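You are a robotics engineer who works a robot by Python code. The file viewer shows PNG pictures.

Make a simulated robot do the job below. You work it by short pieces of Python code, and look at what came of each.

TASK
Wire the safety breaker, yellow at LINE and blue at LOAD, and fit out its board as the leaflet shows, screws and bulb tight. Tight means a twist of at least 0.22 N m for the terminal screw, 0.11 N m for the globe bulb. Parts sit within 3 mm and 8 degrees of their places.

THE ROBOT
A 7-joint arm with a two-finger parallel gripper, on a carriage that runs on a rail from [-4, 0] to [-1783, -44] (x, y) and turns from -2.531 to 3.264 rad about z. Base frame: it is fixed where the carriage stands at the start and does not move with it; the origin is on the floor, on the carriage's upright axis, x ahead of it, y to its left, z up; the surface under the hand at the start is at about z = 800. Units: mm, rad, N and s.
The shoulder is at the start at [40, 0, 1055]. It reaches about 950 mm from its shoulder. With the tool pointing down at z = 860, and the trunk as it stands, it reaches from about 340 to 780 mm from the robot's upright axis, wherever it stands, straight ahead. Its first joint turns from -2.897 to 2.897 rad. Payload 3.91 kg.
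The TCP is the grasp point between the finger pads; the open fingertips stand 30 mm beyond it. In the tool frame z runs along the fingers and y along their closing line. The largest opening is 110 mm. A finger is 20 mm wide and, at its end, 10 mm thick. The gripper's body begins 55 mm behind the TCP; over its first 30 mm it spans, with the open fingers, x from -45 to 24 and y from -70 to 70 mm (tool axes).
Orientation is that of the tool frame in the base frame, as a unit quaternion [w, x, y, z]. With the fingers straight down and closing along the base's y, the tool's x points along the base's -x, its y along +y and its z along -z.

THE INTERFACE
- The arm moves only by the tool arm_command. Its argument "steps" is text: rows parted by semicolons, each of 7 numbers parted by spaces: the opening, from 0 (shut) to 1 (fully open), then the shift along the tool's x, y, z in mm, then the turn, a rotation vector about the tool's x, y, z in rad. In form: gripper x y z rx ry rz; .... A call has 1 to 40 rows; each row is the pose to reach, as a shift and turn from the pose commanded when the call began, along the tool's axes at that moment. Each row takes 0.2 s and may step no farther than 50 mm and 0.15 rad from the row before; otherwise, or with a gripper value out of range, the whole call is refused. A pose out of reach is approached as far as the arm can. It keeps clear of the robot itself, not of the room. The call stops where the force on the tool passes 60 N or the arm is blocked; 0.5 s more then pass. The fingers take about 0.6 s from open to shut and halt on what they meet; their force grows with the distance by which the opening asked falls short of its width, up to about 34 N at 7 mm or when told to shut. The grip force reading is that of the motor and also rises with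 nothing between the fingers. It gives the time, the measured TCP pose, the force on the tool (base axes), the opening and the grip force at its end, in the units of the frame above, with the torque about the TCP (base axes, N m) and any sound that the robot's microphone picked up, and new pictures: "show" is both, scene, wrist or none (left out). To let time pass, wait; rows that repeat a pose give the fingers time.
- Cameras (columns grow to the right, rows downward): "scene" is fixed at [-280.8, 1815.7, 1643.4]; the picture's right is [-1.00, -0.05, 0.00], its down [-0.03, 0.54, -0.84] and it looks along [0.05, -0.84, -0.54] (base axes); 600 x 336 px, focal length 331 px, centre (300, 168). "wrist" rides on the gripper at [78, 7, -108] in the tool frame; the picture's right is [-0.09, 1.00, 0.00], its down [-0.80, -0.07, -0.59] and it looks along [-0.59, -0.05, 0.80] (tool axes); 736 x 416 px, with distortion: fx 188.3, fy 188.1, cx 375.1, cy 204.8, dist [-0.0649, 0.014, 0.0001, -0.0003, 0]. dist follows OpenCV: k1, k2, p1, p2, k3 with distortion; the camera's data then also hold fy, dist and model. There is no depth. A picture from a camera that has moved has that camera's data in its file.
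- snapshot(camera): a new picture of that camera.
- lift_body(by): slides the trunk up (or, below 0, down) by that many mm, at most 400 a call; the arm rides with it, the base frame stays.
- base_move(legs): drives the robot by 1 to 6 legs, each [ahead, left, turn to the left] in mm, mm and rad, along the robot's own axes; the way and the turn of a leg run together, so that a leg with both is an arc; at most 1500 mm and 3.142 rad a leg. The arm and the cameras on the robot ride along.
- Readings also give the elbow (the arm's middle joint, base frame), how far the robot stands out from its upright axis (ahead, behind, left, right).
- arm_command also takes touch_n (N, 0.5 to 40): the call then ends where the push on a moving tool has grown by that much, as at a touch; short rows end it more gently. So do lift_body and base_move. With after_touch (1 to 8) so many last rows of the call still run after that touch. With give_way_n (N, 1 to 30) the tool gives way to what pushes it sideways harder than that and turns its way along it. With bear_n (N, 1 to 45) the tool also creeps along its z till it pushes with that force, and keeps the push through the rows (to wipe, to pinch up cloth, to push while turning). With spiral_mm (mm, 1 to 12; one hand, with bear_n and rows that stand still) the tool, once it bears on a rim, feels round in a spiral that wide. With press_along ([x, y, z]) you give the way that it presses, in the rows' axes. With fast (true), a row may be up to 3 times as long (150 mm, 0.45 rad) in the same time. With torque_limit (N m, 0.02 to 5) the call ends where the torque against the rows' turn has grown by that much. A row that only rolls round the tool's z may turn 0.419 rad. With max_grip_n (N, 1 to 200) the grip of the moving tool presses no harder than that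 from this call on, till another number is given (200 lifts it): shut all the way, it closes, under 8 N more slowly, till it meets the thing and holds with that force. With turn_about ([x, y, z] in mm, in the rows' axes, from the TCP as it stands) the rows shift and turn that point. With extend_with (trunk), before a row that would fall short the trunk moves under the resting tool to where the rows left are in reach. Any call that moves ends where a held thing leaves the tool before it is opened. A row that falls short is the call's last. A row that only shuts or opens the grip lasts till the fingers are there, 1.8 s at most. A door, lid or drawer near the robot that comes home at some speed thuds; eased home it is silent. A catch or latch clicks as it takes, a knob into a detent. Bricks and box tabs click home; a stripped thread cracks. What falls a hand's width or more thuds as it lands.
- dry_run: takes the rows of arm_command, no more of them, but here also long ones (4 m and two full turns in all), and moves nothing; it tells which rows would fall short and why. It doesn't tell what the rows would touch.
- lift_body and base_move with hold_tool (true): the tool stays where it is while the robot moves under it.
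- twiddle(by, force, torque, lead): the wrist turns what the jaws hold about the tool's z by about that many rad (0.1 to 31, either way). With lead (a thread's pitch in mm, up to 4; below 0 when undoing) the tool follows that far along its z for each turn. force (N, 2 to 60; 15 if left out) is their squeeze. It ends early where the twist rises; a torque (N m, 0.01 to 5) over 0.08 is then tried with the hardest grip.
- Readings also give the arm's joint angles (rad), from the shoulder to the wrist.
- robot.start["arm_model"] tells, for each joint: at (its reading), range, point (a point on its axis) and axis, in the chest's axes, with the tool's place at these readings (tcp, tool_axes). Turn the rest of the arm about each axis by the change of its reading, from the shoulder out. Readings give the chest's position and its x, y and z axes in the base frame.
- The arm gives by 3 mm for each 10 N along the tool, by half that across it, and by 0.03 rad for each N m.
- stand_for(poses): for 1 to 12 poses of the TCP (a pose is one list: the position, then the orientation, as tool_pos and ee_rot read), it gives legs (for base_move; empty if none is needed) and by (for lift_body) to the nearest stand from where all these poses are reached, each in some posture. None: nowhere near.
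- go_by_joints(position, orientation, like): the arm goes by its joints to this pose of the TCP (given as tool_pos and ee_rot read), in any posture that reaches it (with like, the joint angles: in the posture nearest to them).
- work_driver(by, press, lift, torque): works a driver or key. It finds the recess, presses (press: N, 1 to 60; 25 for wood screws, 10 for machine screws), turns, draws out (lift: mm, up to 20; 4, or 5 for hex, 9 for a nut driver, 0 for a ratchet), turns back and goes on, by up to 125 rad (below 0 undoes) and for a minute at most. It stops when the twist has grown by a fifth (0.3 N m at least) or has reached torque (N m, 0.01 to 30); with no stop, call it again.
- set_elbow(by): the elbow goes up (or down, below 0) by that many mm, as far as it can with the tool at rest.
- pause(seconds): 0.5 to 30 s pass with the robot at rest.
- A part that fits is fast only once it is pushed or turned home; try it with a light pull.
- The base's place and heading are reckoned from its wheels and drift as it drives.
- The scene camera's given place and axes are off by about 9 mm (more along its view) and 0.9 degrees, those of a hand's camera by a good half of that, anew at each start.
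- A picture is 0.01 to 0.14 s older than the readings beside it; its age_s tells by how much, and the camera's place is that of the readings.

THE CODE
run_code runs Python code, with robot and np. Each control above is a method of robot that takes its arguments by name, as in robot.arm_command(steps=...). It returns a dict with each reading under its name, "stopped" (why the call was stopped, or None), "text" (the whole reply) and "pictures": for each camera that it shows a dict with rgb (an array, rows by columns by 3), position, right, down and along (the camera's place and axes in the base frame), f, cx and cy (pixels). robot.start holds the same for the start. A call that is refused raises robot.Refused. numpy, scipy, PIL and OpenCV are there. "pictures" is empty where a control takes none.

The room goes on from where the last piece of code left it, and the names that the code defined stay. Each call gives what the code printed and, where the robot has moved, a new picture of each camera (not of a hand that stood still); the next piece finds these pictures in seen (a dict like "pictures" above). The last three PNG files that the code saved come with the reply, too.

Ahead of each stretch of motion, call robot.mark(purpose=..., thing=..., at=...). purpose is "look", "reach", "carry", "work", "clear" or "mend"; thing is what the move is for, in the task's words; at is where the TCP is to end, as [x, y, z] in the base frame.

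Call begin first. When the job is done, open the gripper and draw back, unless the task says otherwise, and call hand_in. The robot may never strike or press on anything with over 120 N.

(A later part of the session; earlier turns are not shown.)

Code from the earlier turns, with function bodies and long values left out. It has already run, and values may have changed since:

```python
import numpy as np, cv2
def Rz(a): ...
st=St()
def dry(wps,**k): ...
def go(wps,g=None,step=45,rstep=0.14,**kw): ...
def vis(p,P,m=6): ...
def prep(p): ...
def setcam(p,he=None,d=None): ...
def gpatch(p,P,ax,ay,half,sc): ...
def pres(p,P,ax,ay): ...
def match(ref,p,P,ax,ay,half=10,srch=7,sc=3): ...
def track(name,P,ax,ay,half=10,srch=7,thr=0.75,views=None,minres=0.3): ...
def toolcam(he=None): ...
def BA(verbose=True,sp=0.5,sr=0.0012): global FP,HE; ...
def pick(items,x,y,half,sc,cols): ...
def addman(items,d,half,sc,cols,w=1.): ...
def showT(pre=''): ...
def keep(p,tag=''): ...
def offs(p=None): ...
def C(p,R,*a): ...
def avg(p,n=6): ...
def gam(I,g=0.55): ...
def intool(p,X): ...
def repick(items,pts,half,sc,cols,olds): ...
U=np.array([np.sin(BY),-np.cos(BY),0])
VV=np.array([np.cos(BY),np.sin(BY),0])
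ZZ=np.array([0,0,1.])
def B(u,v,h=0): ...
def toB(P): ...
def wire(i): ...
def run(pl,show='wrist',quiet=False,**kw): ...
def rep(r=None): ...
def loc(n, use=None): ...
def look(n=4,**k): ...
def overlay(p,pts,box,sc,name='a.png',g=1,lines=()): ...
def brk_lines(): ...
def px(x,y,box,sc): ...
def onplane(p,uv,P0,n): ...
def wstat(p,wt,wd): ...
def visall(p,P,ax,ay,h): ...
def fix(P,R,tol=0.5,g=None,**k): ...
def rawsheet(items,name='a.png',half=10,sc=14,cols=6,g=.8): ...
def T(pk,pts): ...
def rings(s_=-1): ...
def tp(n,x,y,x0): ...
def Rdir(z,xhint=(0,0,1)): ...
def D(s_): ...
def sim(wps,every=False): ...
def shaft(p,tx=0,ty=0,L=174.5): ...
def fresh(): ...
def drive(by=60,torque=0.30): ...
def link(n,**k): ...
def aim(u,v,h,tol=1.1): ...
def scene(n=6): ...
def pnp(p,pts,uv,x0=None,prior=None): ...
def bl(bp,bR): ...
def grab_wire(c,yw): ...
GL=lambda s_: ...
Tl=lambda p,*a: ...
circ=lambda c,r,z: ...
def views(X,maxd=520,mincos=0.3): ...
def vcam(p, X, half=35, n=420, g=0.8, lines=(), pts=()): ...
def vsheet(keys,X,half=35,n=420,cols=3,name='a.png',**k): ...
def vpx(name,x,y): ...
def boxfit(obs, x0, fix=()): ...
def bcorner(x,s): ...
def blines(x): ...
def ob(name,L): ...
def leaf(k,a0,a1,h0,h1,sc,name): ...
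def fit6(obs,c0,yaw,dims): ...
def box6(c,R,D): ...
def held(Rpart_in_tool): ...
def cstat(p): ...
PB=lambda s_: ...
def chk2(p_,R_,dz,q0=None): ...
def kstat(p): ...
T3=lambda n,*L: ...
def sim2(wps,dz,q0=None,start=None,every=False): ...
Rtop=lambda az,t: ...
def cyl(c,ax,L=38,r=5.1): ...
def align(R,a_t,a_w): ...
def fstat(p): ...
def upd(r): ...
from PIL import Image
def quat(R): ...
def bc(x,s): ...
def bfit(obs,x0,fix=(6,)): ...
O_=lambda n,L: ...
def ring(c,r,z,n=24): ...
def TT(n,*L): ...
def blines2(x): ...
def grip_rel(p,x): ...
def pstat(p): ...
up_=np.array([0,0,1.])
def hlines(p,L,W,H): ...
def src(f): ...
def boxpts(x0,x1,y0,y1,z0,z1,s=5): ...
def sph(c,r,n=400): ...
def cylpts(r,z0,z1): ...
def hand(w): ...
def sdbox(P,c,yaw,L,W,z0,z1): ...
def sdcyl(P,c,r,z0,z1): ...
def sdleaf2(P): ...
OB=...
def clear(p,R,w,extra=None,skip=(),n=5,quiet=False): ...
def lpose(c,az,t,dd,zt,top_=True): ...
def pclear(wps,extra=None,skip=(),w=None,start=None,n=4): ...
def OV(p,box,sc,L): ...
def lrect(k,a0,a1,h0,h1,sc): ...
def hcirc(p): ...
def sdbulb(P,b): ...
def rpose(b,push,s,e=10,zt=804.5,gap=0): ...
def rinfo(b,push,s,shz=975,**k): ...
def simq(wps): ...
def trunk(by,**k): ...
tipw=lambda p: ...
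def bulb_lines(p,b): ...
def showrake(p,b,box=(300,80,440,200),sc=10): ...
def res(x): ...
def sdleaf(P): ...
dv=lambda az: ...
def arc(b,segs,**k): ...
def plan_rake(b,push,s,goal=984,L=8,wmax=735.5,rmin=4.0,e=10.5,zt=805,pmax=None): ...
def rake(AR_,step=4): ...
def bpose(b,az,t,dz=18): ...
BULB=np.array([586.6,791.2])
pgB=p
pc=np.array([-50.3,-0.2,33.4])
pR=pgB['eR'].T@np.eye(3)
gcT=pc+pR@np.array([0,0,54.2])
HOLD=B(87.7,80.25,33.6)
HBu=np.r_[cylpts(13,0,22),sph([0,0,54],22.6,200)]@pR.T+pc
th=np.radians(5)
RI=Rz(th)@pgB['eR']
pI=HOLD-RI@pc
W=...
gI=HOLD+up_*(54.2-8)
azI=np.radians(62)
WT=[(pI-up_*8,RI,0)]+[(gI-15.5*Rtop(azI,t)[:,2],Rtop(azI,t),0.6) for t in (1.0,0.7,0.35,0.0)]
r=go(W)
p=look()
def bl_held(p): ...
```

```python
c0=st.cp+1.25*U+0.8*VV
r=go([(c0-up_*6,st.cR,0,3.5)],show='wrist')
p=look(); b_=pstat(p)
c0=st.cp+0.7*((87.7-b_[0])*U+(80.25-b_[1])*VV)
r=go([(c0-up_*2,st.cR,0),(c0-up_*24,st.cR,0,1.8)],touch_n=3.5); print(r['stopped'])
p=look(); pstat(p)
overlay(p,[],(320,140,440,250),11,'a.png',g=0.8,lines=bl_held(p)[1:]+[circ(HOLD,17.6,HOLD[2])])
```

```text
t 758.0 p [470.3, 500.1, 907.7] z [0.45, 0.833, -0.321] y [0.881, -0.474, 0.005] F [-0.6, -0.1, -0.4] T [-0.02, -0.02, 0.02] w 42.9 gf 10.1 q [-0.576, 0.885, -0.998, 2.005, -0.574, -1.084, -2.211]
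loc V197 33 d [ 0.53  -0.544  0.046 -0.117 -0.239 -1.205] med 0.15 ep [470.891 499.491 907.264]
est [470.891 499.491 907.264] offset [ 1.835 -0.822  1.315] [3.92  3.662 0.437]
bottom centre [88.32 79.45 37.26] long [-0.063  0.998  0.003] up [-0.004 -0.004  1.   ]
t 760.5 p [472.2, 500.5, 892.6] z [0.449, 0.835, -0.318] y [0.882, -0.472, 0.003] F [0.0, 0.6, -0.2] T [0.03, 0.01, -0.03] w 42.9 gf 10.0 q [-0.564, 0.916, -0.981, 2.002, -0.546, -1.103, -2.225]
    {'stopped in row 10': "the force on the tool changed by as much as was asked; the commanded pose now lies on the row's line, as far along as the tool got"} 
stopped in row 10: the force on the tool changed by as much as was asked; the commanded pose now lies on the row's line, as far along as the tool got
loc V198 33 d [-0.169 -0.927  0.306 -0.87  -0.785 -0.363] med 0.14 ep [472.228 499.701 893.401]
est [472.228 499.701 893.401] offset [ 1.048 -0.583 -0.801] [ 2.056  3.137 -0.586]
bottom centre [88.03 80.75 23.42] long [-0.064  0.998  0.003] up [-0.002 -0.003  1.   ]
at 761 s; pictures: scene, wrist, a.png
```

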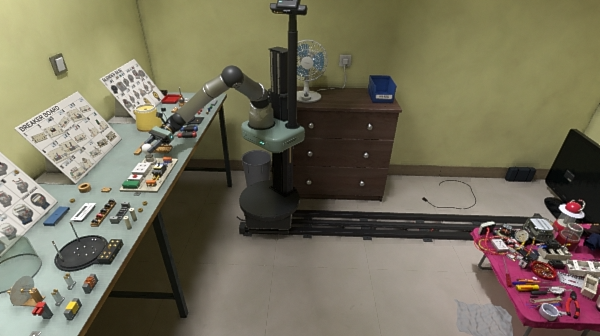

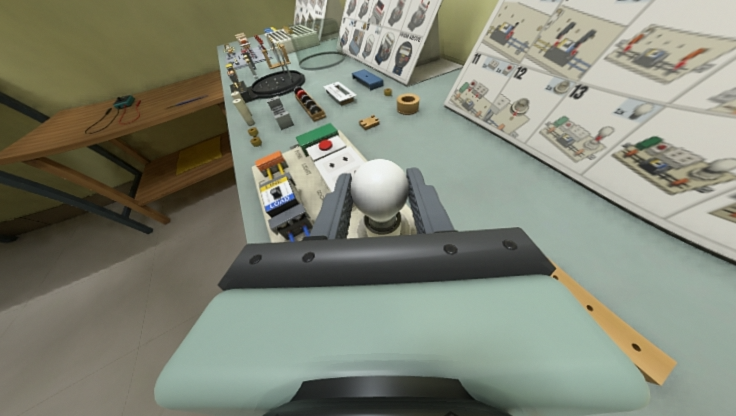

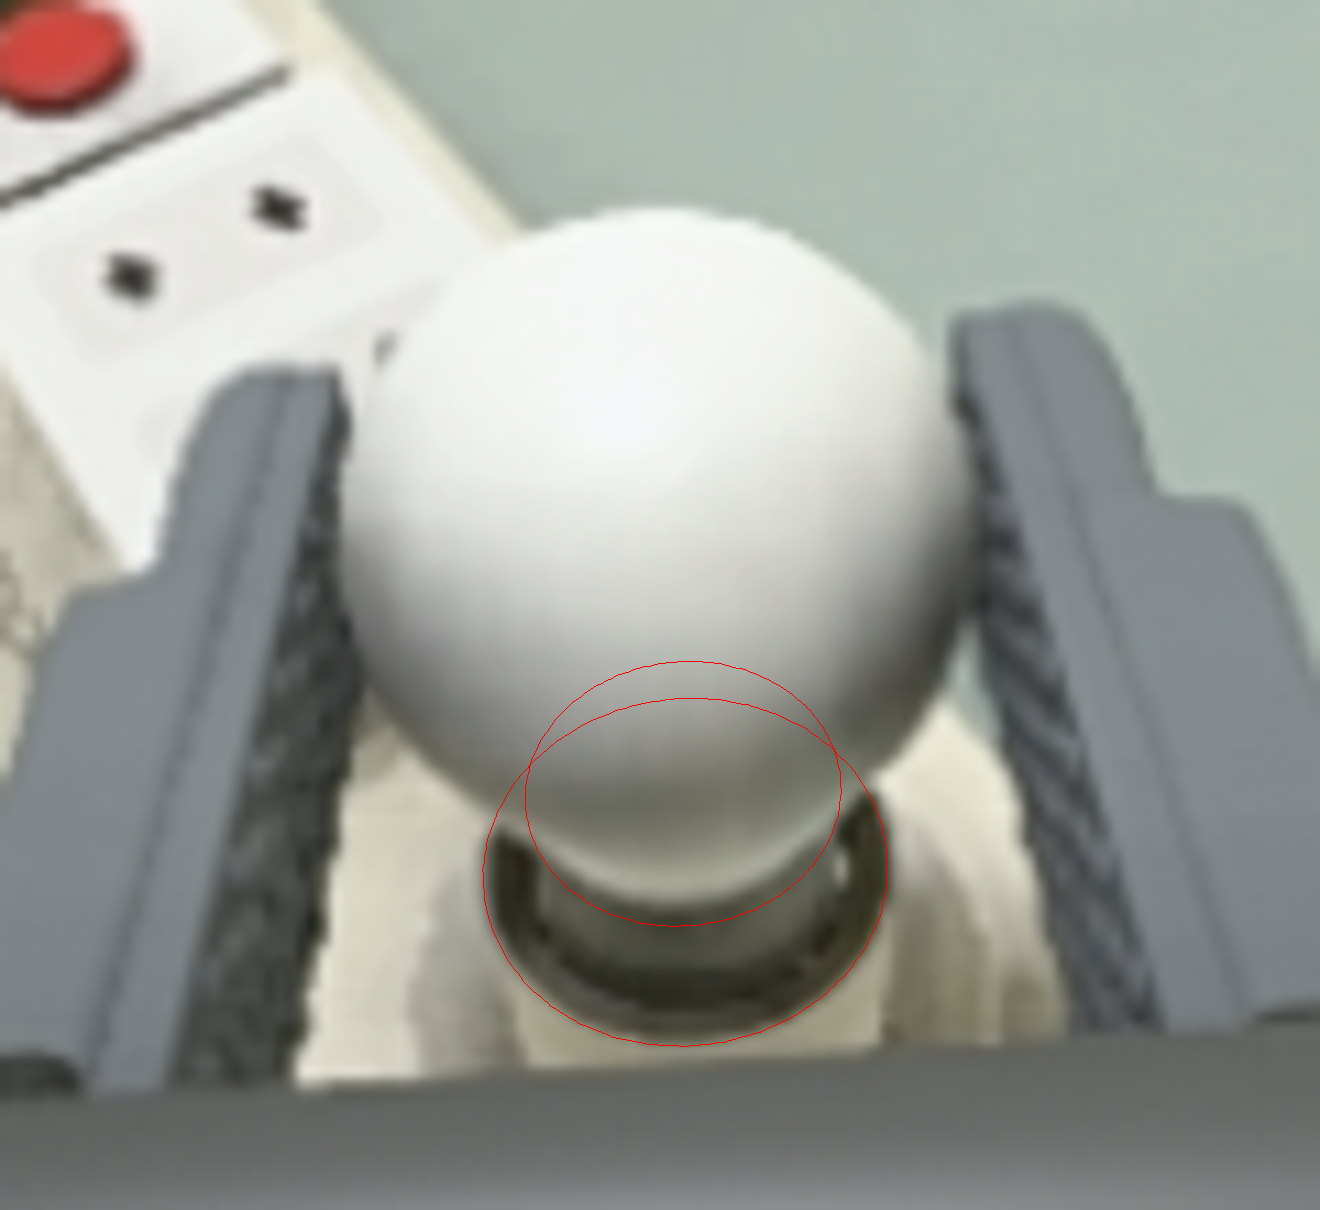

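```python
gI=B(87.7,80.25,23.0+54.2)
azI=np.radians(61.5)
robot.mark(purpose='reach',thing='globe bulb',at=[float(x) for x in gI+up_*14])
WT=[(st.cp,st.cR,0.62)]+[C(gI-d_*Rtop(azI,t)[:,2],Rtop(azI,t),0.62) for t,d_ in ((1.0,15.5),(0.7,15),(0.35,14.5),(0.0,14))]
OB['bulb']=lambda P:np.minimum(np.linalg.norm(P-gI,axis=1)-22.6,sdcyl(P,gI,15,845,875))
pclear(WT); dry(WT)
r=go(WT,rstep=0.11); print(r['stopped'],r['text'])
p=look()
def globe(p,c):
    v=c-p['position']; v/=np.linalg.norm(v); e1=np.cross(v,ZZ); e1/=np.linalg.norm(e1); e2=np.cross(v,e1)
    return [c+22.6*(np.cos(t)*e1+np.sin(t)*e2) for t in np.linspace(0,2*np.pi,37)]
overlay(p,[],(300,110,460,250),9,'a.png',g=0.8,lines=[globe(p,gI),circ(HOLD,17.6,HOLD[2]),circ(HOLD,28,821.2)])
print(intool(p,gI),p['eR'][:,2])
```

```text
[473. 499. 893.] wrist 463.6 [(9.7, 'fing', 'bulb'), (32.3, 'fing', 'holder'), (39.0, 'block', 'clipB'), (40.3, 'fing', 'socket')]
[474. 502. 896.] wrist 487.7 [(9.9, 'fing', 'bulb'), (30.9, 'fing', 'holder'), (40.1, 'fing', 'socket'), (44.1, 'fing', 'breaker')]
[476. 505. 900.] wrist 535.0 [(10.4, 'fing', 'bulb'), (29.1, 'fing', 'holder'), (40.5, 'fing', 'socket'), (44.1, 'fing', 'breaker')]
[478. 509. 902.] wrist 604.4 [(10.4, 'fing', 'bulb'), (28.7, 'fing', 'holder'), (41.0, 'fing', 'socket'), (44.9, 'fing', 'breaker')]
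[480. 513. 902.] wrist 677.9 [(10.4, 'fing', 'bulb'), (29.4, 'fing', 'holder'), (38.8, 'fing', 'socket'), (43.8, 'fing', 'breaker')]
every row is in reach
t 764.2 p [478.6, 513.6, 902.5] z [-0.001, -0.005, -1.0] y [0.878, -0.478, 0.001] F [0.2, 0.0, 0.1] T [-0.01, -0.03, -0.01] w 67.6 gf 0.0 q [-0.401, 1.101, -1.134, 1.054, -2.197, -1.466, -0.696]
None clock: 764.2
tool_pos: [478.6, 513.6, 902.5]
ee_rot: [0.002, 0.86, 0.511, -0.002]
wrist_force: [0.2, 0.0, 0.1]
torque: [-0.01, -0.03, -0.01]
gripper_width: 67.6
finger_force: 0.0
joint angles: [-0.401, 1.101, -1.134, 1.054, -2.197, -1.466, -0.696]
elbow: [153.5, 352.1, 1122.6]
joints allow a turn about the tool's z of: [3.665, -2.443]
trunk travel left (down, up): [-411.0, 179.0]
robot x, y, heading: [2.0, -0.1, 0.889]
stands out: [802.0, 1384.0, 1592.0, 233.0]
chest position: [-0.8, 0.0, 966.7]
chest axes: [[0.6308, 0.7759, 0.0001], [-0.7759, 0.6308, -0.0002], [-0.0002, 0.0, 1.0]]
loc V199 6 d [ 0.109 -0.717 -0.315 -0.421  0.03  -0.09 ] med 0.24 ep [478.64  513.616 902.719]
est [478.64  513.616 902.719] offset [ 1.555 -0.481 -0.67 ] [7.414 4.537 1.656]
[ 0.389  0.343 13.869] [ 0.001 -0.005 -1.   ]
at 764 s; pictures: scene, wrist, a.png
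```

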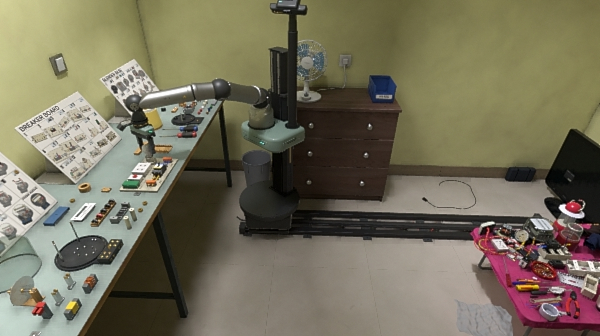

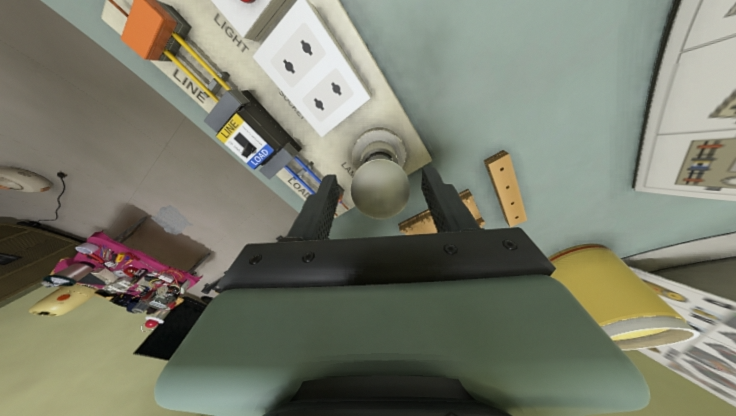

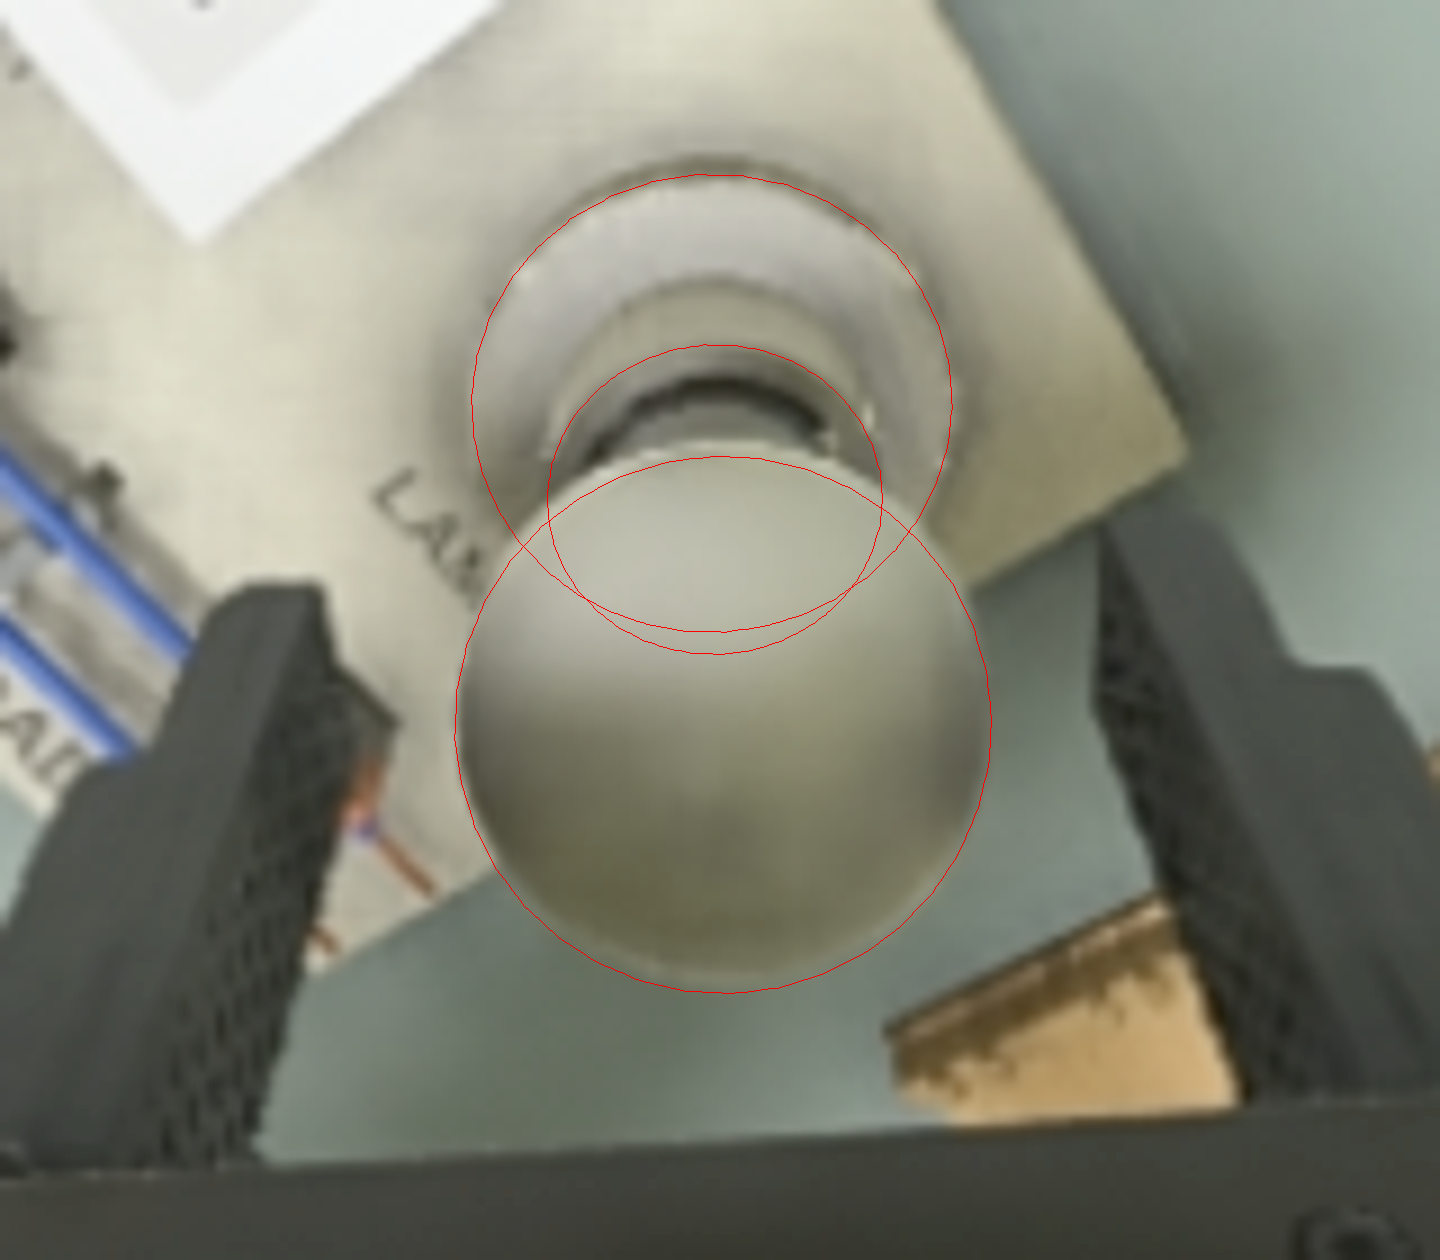

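```python
robot.mark(purpose='work',thing='globe bulb',at=[float(x) for x in gI+up_*4])
r=go([(st.cp+np.array([0.3,0,-0.5]),st.cR,0.5)],max_grip_n=200,show='none')
upd(robot.twiddle(by=28,force=14,torque=0.14,lead=3.6)); r=st.r
print(r['text'])
st.cp=st.p.copy(); st.cR=st.R.copy()
p=fresh()
```

```text
t 764.8 p [478.4, 516.2, 902.7] z [-0.008, -0.007, -1.0] y [0.877, -0.48, -0.003] F [-0.6, 0.6, -0.6] T [0.0, -0.01, -0.01] w 54.9 gf 0.0 q [-0.394, 1.105, -1.129, 1.04, -2.196, -1.477, -0.691]
clock: 828.1
tool_pos: [479.3, 513.3, 891.0]
ee_rot: [0.0, -0.432, 0.902, 0.001]
wrist_force: [0.1, -0.3, 0.3]
mean force: [0.18, 0.15, -0.02]
torque: [0.0, 0.0, 0.02]
gripper_width: 64.9
finger_force: 0.1
joint angles: [-0.436, 1.208, -1.318, 1.066, -2.007, -1.541, 2.562]
elbow: [148.7, 368.5, 1095.5]
trunk travel left (down, up): [-411.0, 179.0]
robot x, y, heading: [2.0, -0.1, 0.889]
stands out: [755.0, 1384.0, 1592.0, 233.0]
chest position: [-0.6, 0.0, 966.7]
chest axes: [[0.6308, 0.7759, 0.0], [-0.7759, 0.6308, 0.0], [0.0, 0.0, 1.0]]
fingers rolled: 19.024
strokes: 7
loc V200 21 d [-0.043  0.314  0.064 -0.97   2.601  0.66 ] med 0.18 ep [478.926 513.232 891.874]
est [478.926 513.232 891.874] offset [ 0.374  0.068 -0.874] [ 0.189 -4.291 -0.27 ]
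at 828 s; pictures: scene, wrist
```

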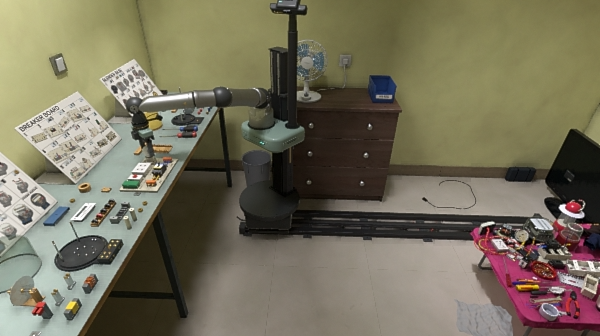

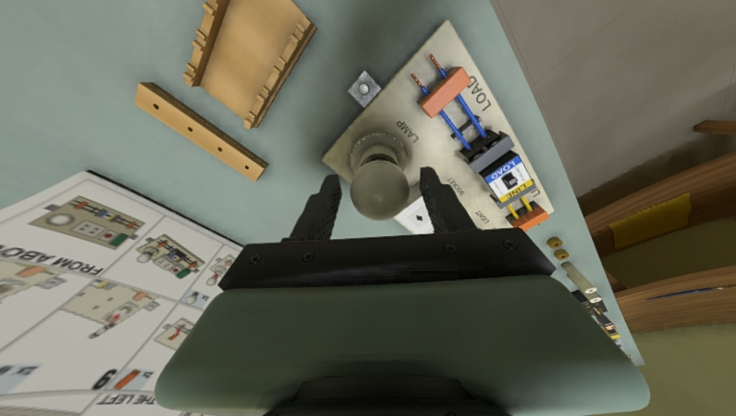

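```python
print({k:v for k,v in r.items() if k not in ('text','pictures')})
g2=gI-up_*11
overlay(p,[],(300,110,460,250),9,'a.png',g=0.6,lines=[globe(p,g2),circ(HOLD,17.6,HOLD[2]),circ(HOLD,28,821.2)])
print(intool(p,g2))
```

```text
{'stopped': None, 'clock': 828.1, 'tool_pos': [479.3, 513.3, 891.0], 'ee_rot': [0.0, -0.432, 0.902, 0.001], 'wrist_force': [0.1, -0.3, 0.3], 'mean force': [0.18, 0.15, -0.02], 'torque': [0.0, 0.0, 0.02], 'gripper_width': 64.9, 'finger_force': 0.1, 'joint angles': [-0.436, 1.208, -1.318, 1.066, -2.007, -1.541, 2.562], 'elbow': [148.7, 368.5, 1095.5], 'trunk travel left (down, up)': [-411.0, 179.0], 'robot x, y, heading': [2.0, -0.1, 0.889], 'stands out': [755.0, 1384.0, 1592.0, 233.0], 'chest position': [-0.6, 0.0, 966.7], 'chest axes': [[0.6308, 0.7759, 0.0], [-0.7759, 0.6308, 0.0], [0.0, 0.0, 1.0]], 'fingers rolled': 19.024, 'strokes': 7}
[-0.545  0.062 14.023]
at 828 s; pictures: a.png
```

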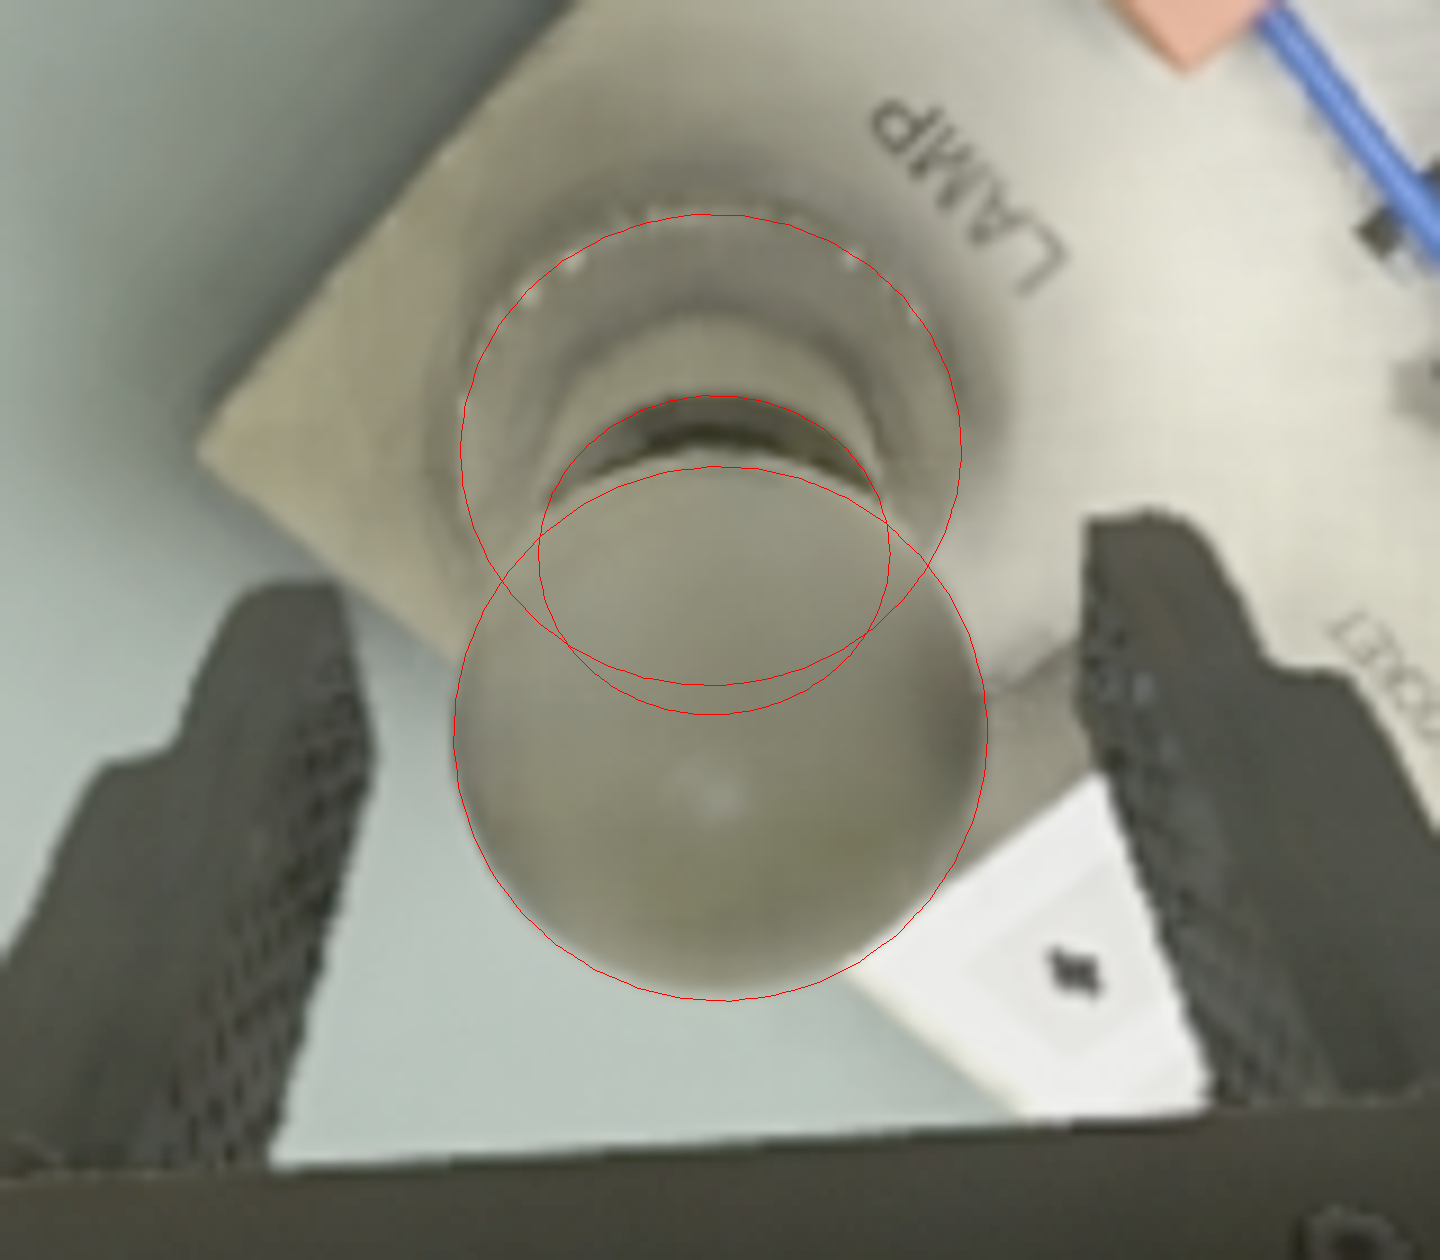

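```python
robot.mark(purpose='work',thing='globe bulb',at=[float(x) for x in st.p-up_*1.5])
upd(robot.twiddle(by=7,force=14,torque=0.14,lead=3.6)); r=st.r
print(r['text'])
st.cp=st.p.copy(); st.cR=st.R.copy()
p=fresh()
g3=g2-up_*(891.0-st.p[2])
overlay(p,[],(300,110,460,250),9,'a.png',g=0.6,lines=[globe(p,g3),circ(HOLD,17.6,HOLD[2]),circ(HOLD,28,821.2)])
```

```text
clock: 865.9
tool_pos: [479.3, 513.0, 891.0]
ee_rot: [-0.006, 0.996, 0.087, -0.002]
wrist_force: [-0.2, -0.4, -0.1]
mean force: [0.09, -0.05, 0.35]
torque: [0.02, 0.01, 0.0]
gripper_width: 64.9
finger_force: 0.1
joint angles: [-0.37, 1.058, -1.009, 1.077, -2.283, -1.393, 0.223]
elbow: [159.0, 344.3, 1132.3]
trunk travel left (down, up): [-411.0, 179.0]
robot x, y, heading: [2.0, -0.1, 0.889]
stands out: [779.0, 1384.0, 1592.0, 233.0]
chest position: [-0.6, 0.0, 966.7]
chest axes: [[0.6308, 0.7759, 0.0], [-0.7759, 0.6308, 0.0], [0.0, 0.0, 1.0]]
fingers rolled: 6.999
strokes: 4
loc V201 6 d [-0.011 -0.014  0.555 -0.716 -0.356 -0.299] med 0.22 ep [479.533 513.556 892.034]
est [479.533 513.556 892.034] offset [-0.233 -0.556 -1.034] [0.824 1.33  0.571]
at 866 s; pictures: scene, wrist, a.png
```

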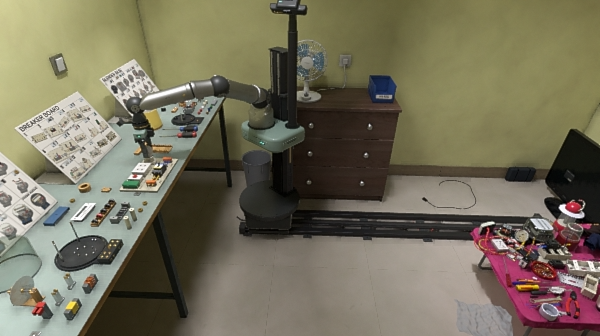

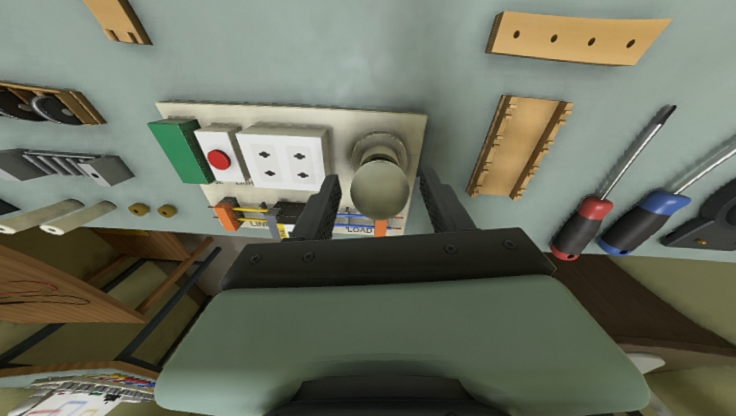

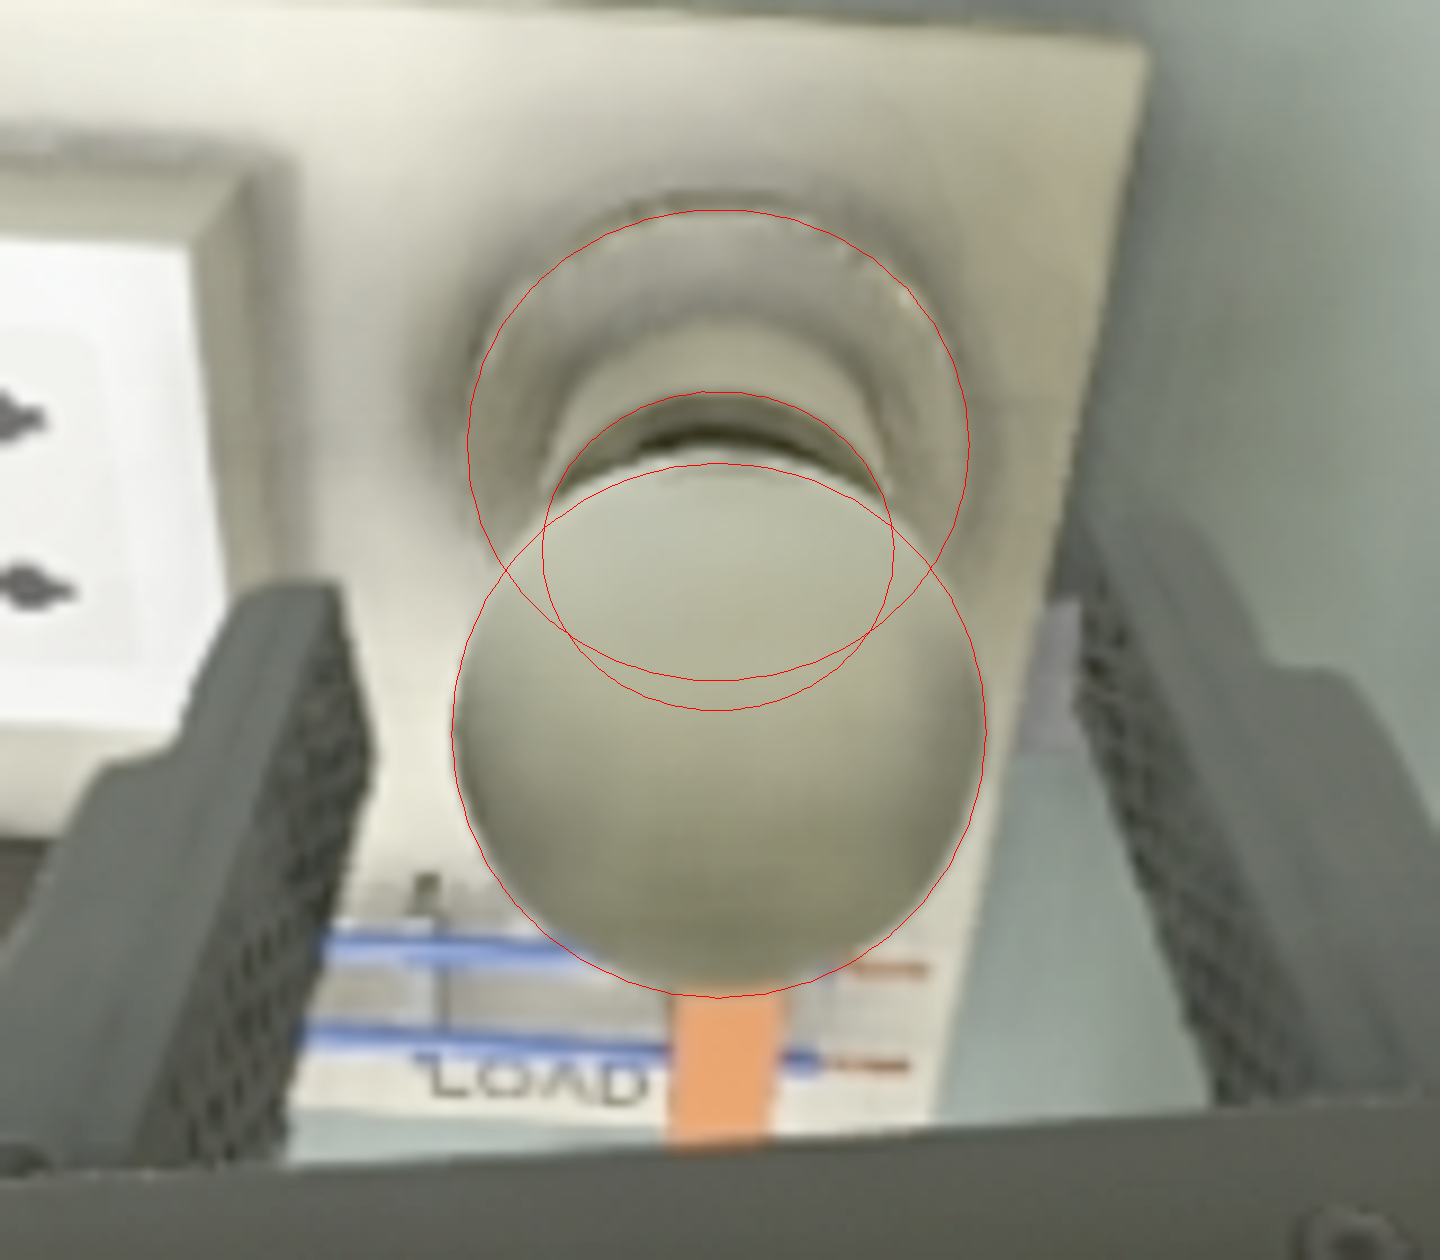

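```python
print(intool(p,g3))
robot.mark(purpose='work',thing='globe bulb',at=[float(x) for x in st.p])
r=go([(st.cp,st.cR,0)],max_grip_n=25,show='none')
upd(robot.pause(seconds=0.5)); print(st.r['mean force'],st.r['torque'],st.r['finger_force'],st.r['gripper_width'],st.r['joint angles'])
```

```text
[-0.326 -0.067 14.186]
t 867.6 p [478.1, 513.3, 889.8] z [-0.005, 0.012, -1.0] y [0.173, -0.985, -0.012] F [0.6, -0.5, -0.5] T [0.03, 0.02, 0.01] w 42.7 gf 20.4 q [-0.37, 1.058, -1.007, 1.079, -2.283, -1.391, 0.222]
    {'mean force': [-0.09, -0.22, -0.07]} 
[-0.38, -0.26, 0.51] [-0.03, 0.0, 0.0] 20.6 42.7 [-0.37, 1.058, -1.007, 1.079, -2.283, -1.391, 0.222]
at 868 s; pictures: scene, wrist
```

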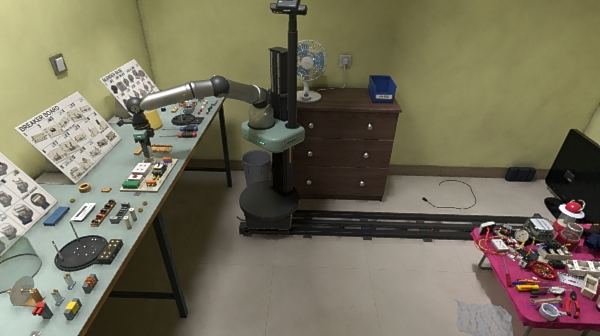

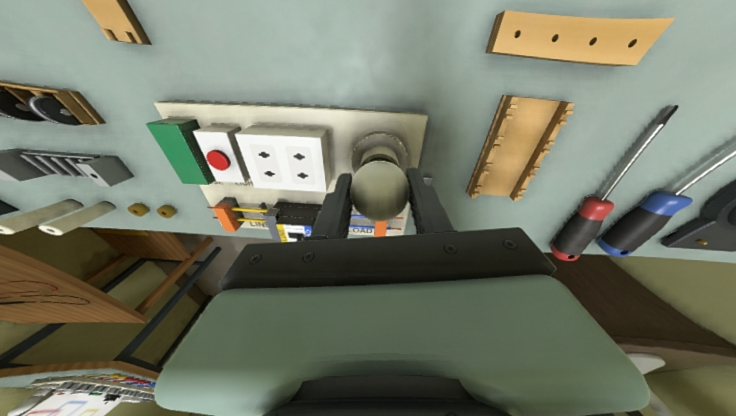

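```python
def roll(ang,n,dz=0,**k):
    s='; '.join('0 0 0 %.3f 0 0 %.4f'%(dz*(i+1)/n,ang*(i+1)/n) for i in range(n))
    upd(robot.arm_command(steps=s,**k)); r=st.r; st.cp=st.p.copy(); st.cR=st.R.copy()
    print('t',r['clock'],'p',r['tool_pos'],'F',r['wrist_force'],'T',r['torque'],'q7',r['joint angles'][6],'w',r['gripper_width'],r['stopped'],r.get('heard'))
    return r
for i in range(3):
    r=roll(0.2,5,torque_limit=0.14)
    if r['stopped'] or abs(r['torque'][2])>0.1: break
```

```text
t 869.5 p [478.2, 513.7, 889.9] F [0.0, -0.8, -0.2] T [-0.02, 0.02, 0.05] q7 0.408 w 42.7 None None
t 871.3 p [479.0, 513.8, 889.8] F [-1.5, 0.6, -0.2] T [-0.03, 0.02, 0.0] q7 0.604 w 42.7 None None
t 872.8 p [479.4, 514.4, 890.7] F [1.7, 2.1, -0.3] T [0.13, -0.12, 0.01] q7 0.791 w 42.7 None None
at 873 s; pictures: scene, wrist
```

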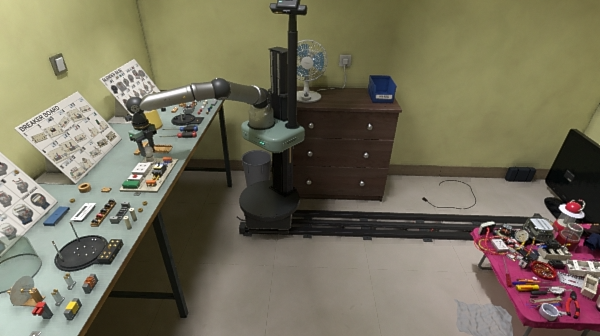

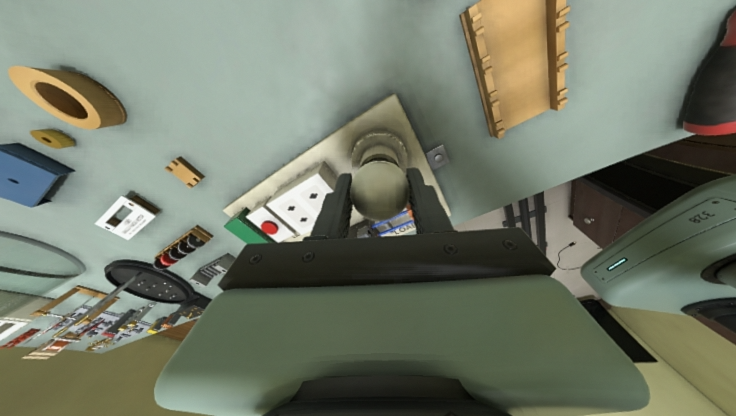

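```python
pA=fresh()
robot.mark(purpose='mend',thing='globe bulb',at=[float(x) for x in st.p+up_*3])
r=go([(st.cp+np.array([0.3,0.3,1.5]),st.cR,0,1.0),(st.cp+np.array([0.3,0.3,3.5]),st.cR,0,1.0),(st.cp+np.array([0.3,0.3,3.5]),st.cR,0)],touch_n=4); print(r['stopped'])
p=look()
overlay(pA,[],(320,115,440,235),7,'a.png',g=0.6,lines=[circ(HOLD,17.6,HOLD[2]),circ(HOLD,28,821.2),circ(HOLD,28,811.65)])
overlay(p,[],(320,115,440,235),7,'b.png',g=0.6,lines=[circ(HOLD,17.6,HOLD[2]),circ(HOLD,28,821.2),circ(HOLD,28,811.65)])
im=Image.new('RGB',(1680,840)); im.paste(Image.open('a.png'),(0,0)); im.paste(Image.open('b.png'),(840,0)); im.save('c.png')
import os; os.remove('a.png'); os.remove('b.png')
```

```text
loc V202 2 d [-0.199 -0.251  0.424  0.304 -0.009 -0.247] med 0.15 ep [479.272 513.52  891.273]
est [479.272 513.52  891.273] offset [ 0.128  0.88  -0.573] [0.119 0.351 1.267]
t 874.1 p [479.5, 514.8, 890.8] z [-0.004, 0.009, -1.0] y [-0.409, -0.913, -0.007] F [0.1, -0.3, 0.8] T [-0.08, 0.0, 0.0] w 42.7 gf 20.3 q [-0.393, 1.096, -1.093, 1.072, -2.21, -1.431, 0.794]
    {'stopped in row 4': "the force on the tool changed by as much as was asked; the commanded pose now lies on the row's line, as far along as the tool got"} 
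stopped in row 4: the force on the tool changed by as much as was asked; the commanded pose now lies on the row's line, as far along as the tool got
loc V203 2 d [-0.497 -0.071  0.269  0.161  0.139 -0.618] med 0.17 ep [479.314 513.984 891.373]
est [479.314 513.984 891.373] offset [ 0.123  0.453 -0.488] [ 5.946 -1.716  1.323]
at 874 s; pictures: scene, wrist, c.png
```

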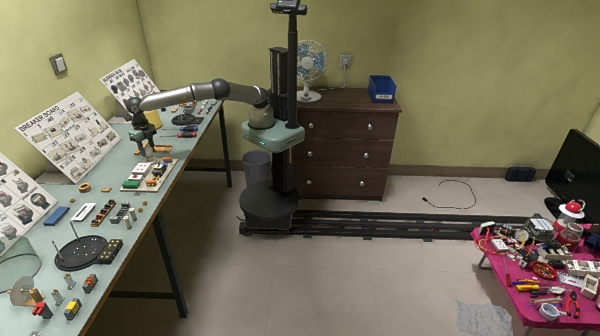

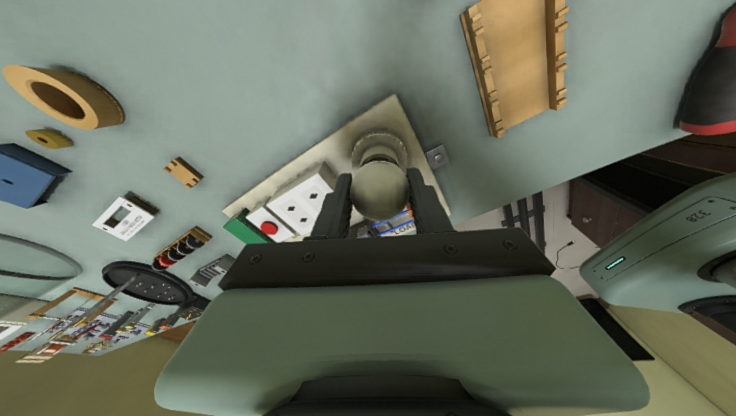

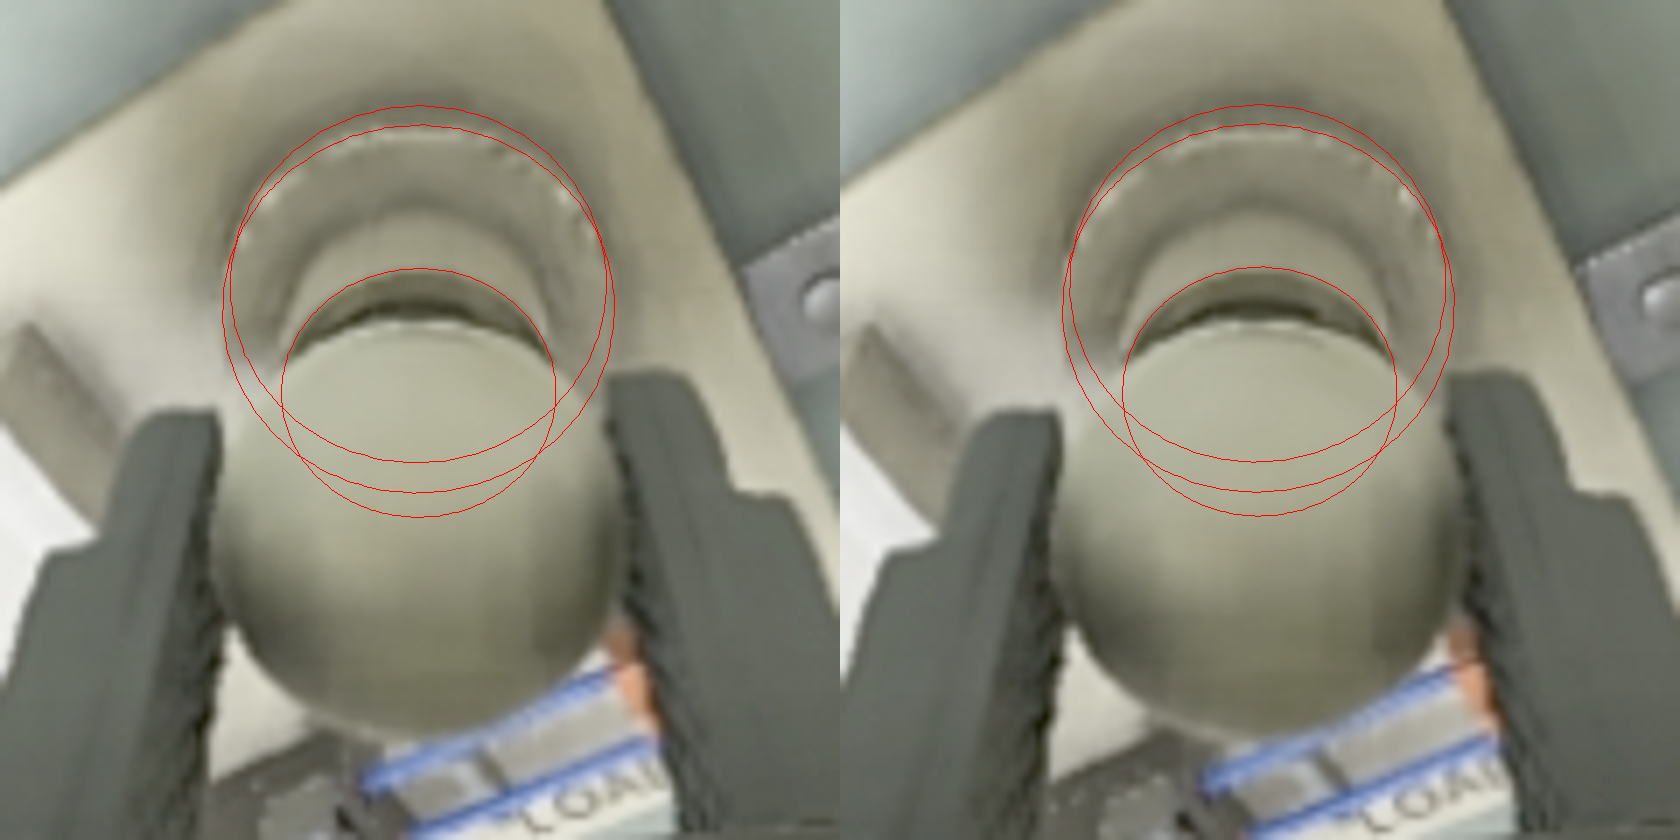

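```python
robot.mark(purpose='mend',thing='lamp holder',at=[float(x) for x in st.p])
c0=st.cp.copy()
r=go([(c0-up_*2,st.cR,0,1.0),(c0-up_*6.5,st.cR,0,1.0),(c0-up_*6.5,st.cR,0),(c0-up_*6.5,st.cR,0)],touch_n=22); print(r['stopped'],r.get('heard'))
upd(robot.pause(seconds=0.5)); print(st.r['mean force'],st.r['torque'],st.r['tool_pos'])
```

```text
t 876.0 p [478.8, 515.1, 891.2] z [-0.002, 0.009, -1.0] y [-0.409, -0.913, -0.007] F [-2.3, 0.0, 11.5] T [-0.06, 0.05, 0.0] w 42.7 gf 20.4 q [-0.391, 1.098, -1.091, 1.072, -2.208, -1.428, 0.792]
    {'mean force': [-2.51, -0.45, 12.51]} 
None None
[-2.93, -0.58, 11.85] [-0.05, 0.02, -0.03] [478.8, 515.1, 891.2]
at 877 s; pictures: scene, wrist
```

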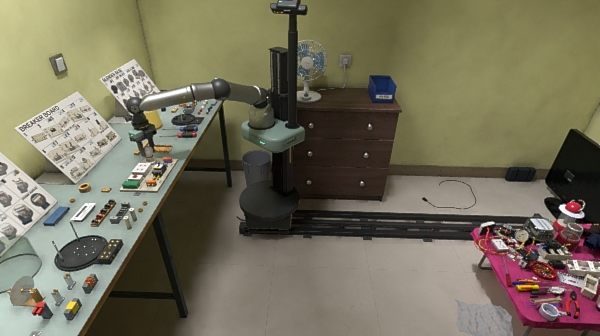

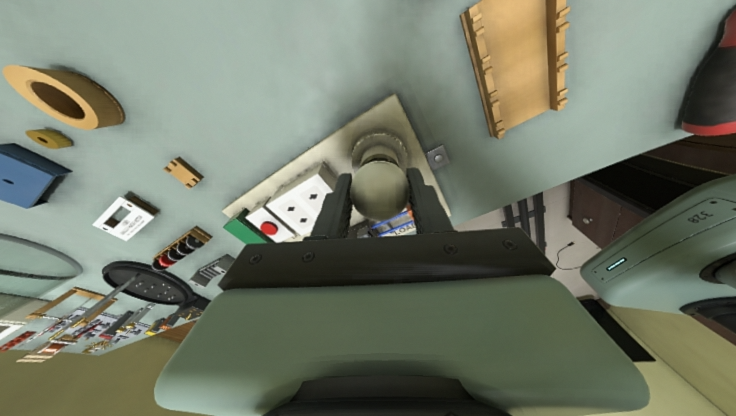

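```python
r=go([(st.cp+np.array([-0.4,-0.1,0]),st.cR,0)],show='none')
for i in range(3):
    r=roll(0.2,5,torque_limit=0.14)
    if r['stopped'] or abs(r['torque'][2])>0.11: break
```

```text
t 876.8 p [478.7, 515.1, 891.2] z [-0.002, 0.011, -1.0] y [-0.409, -0.913, -0.009] F [-1.3, 0.0, 12.0] T [0.01, -0.02, 0.04] w 42.7 gf 20.2 q [-0.393, 1.096, -1.093, 1.073, -2.208, -1.426, 0.792]
t 878.8 p [478.3, 515.1, 891.0] F [-0.3, 0.6, 0.8] T [-0.01, 0.02, -0.04] q7 0.92 w 42.7 stopped in row 4: the torque grew by the amount asked; the commanded pose is now the measured one None
at 879 s; pictures: scene, wrist
```

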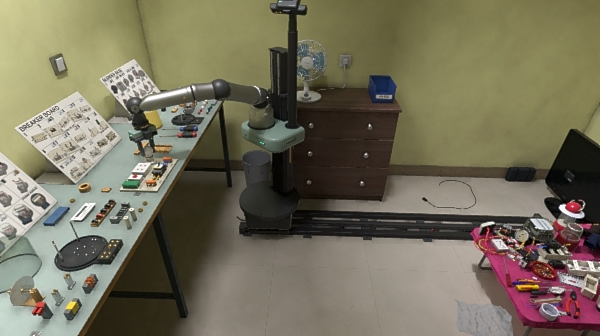

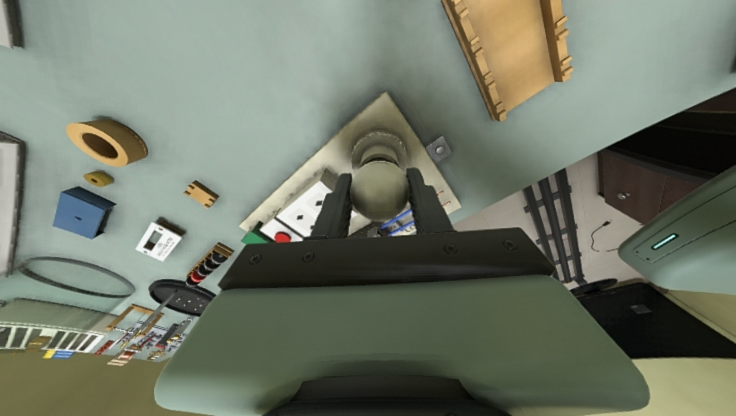

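```python
robot.mark(purpose='mend',thing='lamp holder',at=[float(x) for x in st.p])
c0=st.cp.copy()
r=go([(c0-up_*4,st.cR,0,2.0),(c0-up_*12,st.cR,0,1.4),(c0-up_*12,st.cR,0),(c0-up_*12,st.cR,0)],touch_n=30,max_grip_n=32,show='none'); print(r['stopped'],r.get('heard'))
upd(robot.pause(seconds=0.5)); print(st.r['mean force'],st.r['torque'],st.r['tool_pos'])
```

```text
t 881.0 p [478.3, 513.0, 889.8] z [0.001, 0.016, -1.0] y [-0.529, -0.849, -0.014] F [0.2, 2.1, 23.7] T [-0.13, 0.07, -0.05] w 42.3 gf 33.4 q [-0.401, 1.105, -1.11, 1.082, -2.189, -1.426, 0.92]
    {'mean force': [0.0, 0.89, 23.19]} 
None None
[-0.29, 1.38, 23.2] [-0.1, 0.07, -0.01] [478.3, 513.0, 889.8]
at 881 s; pictures: scene, wrist
```

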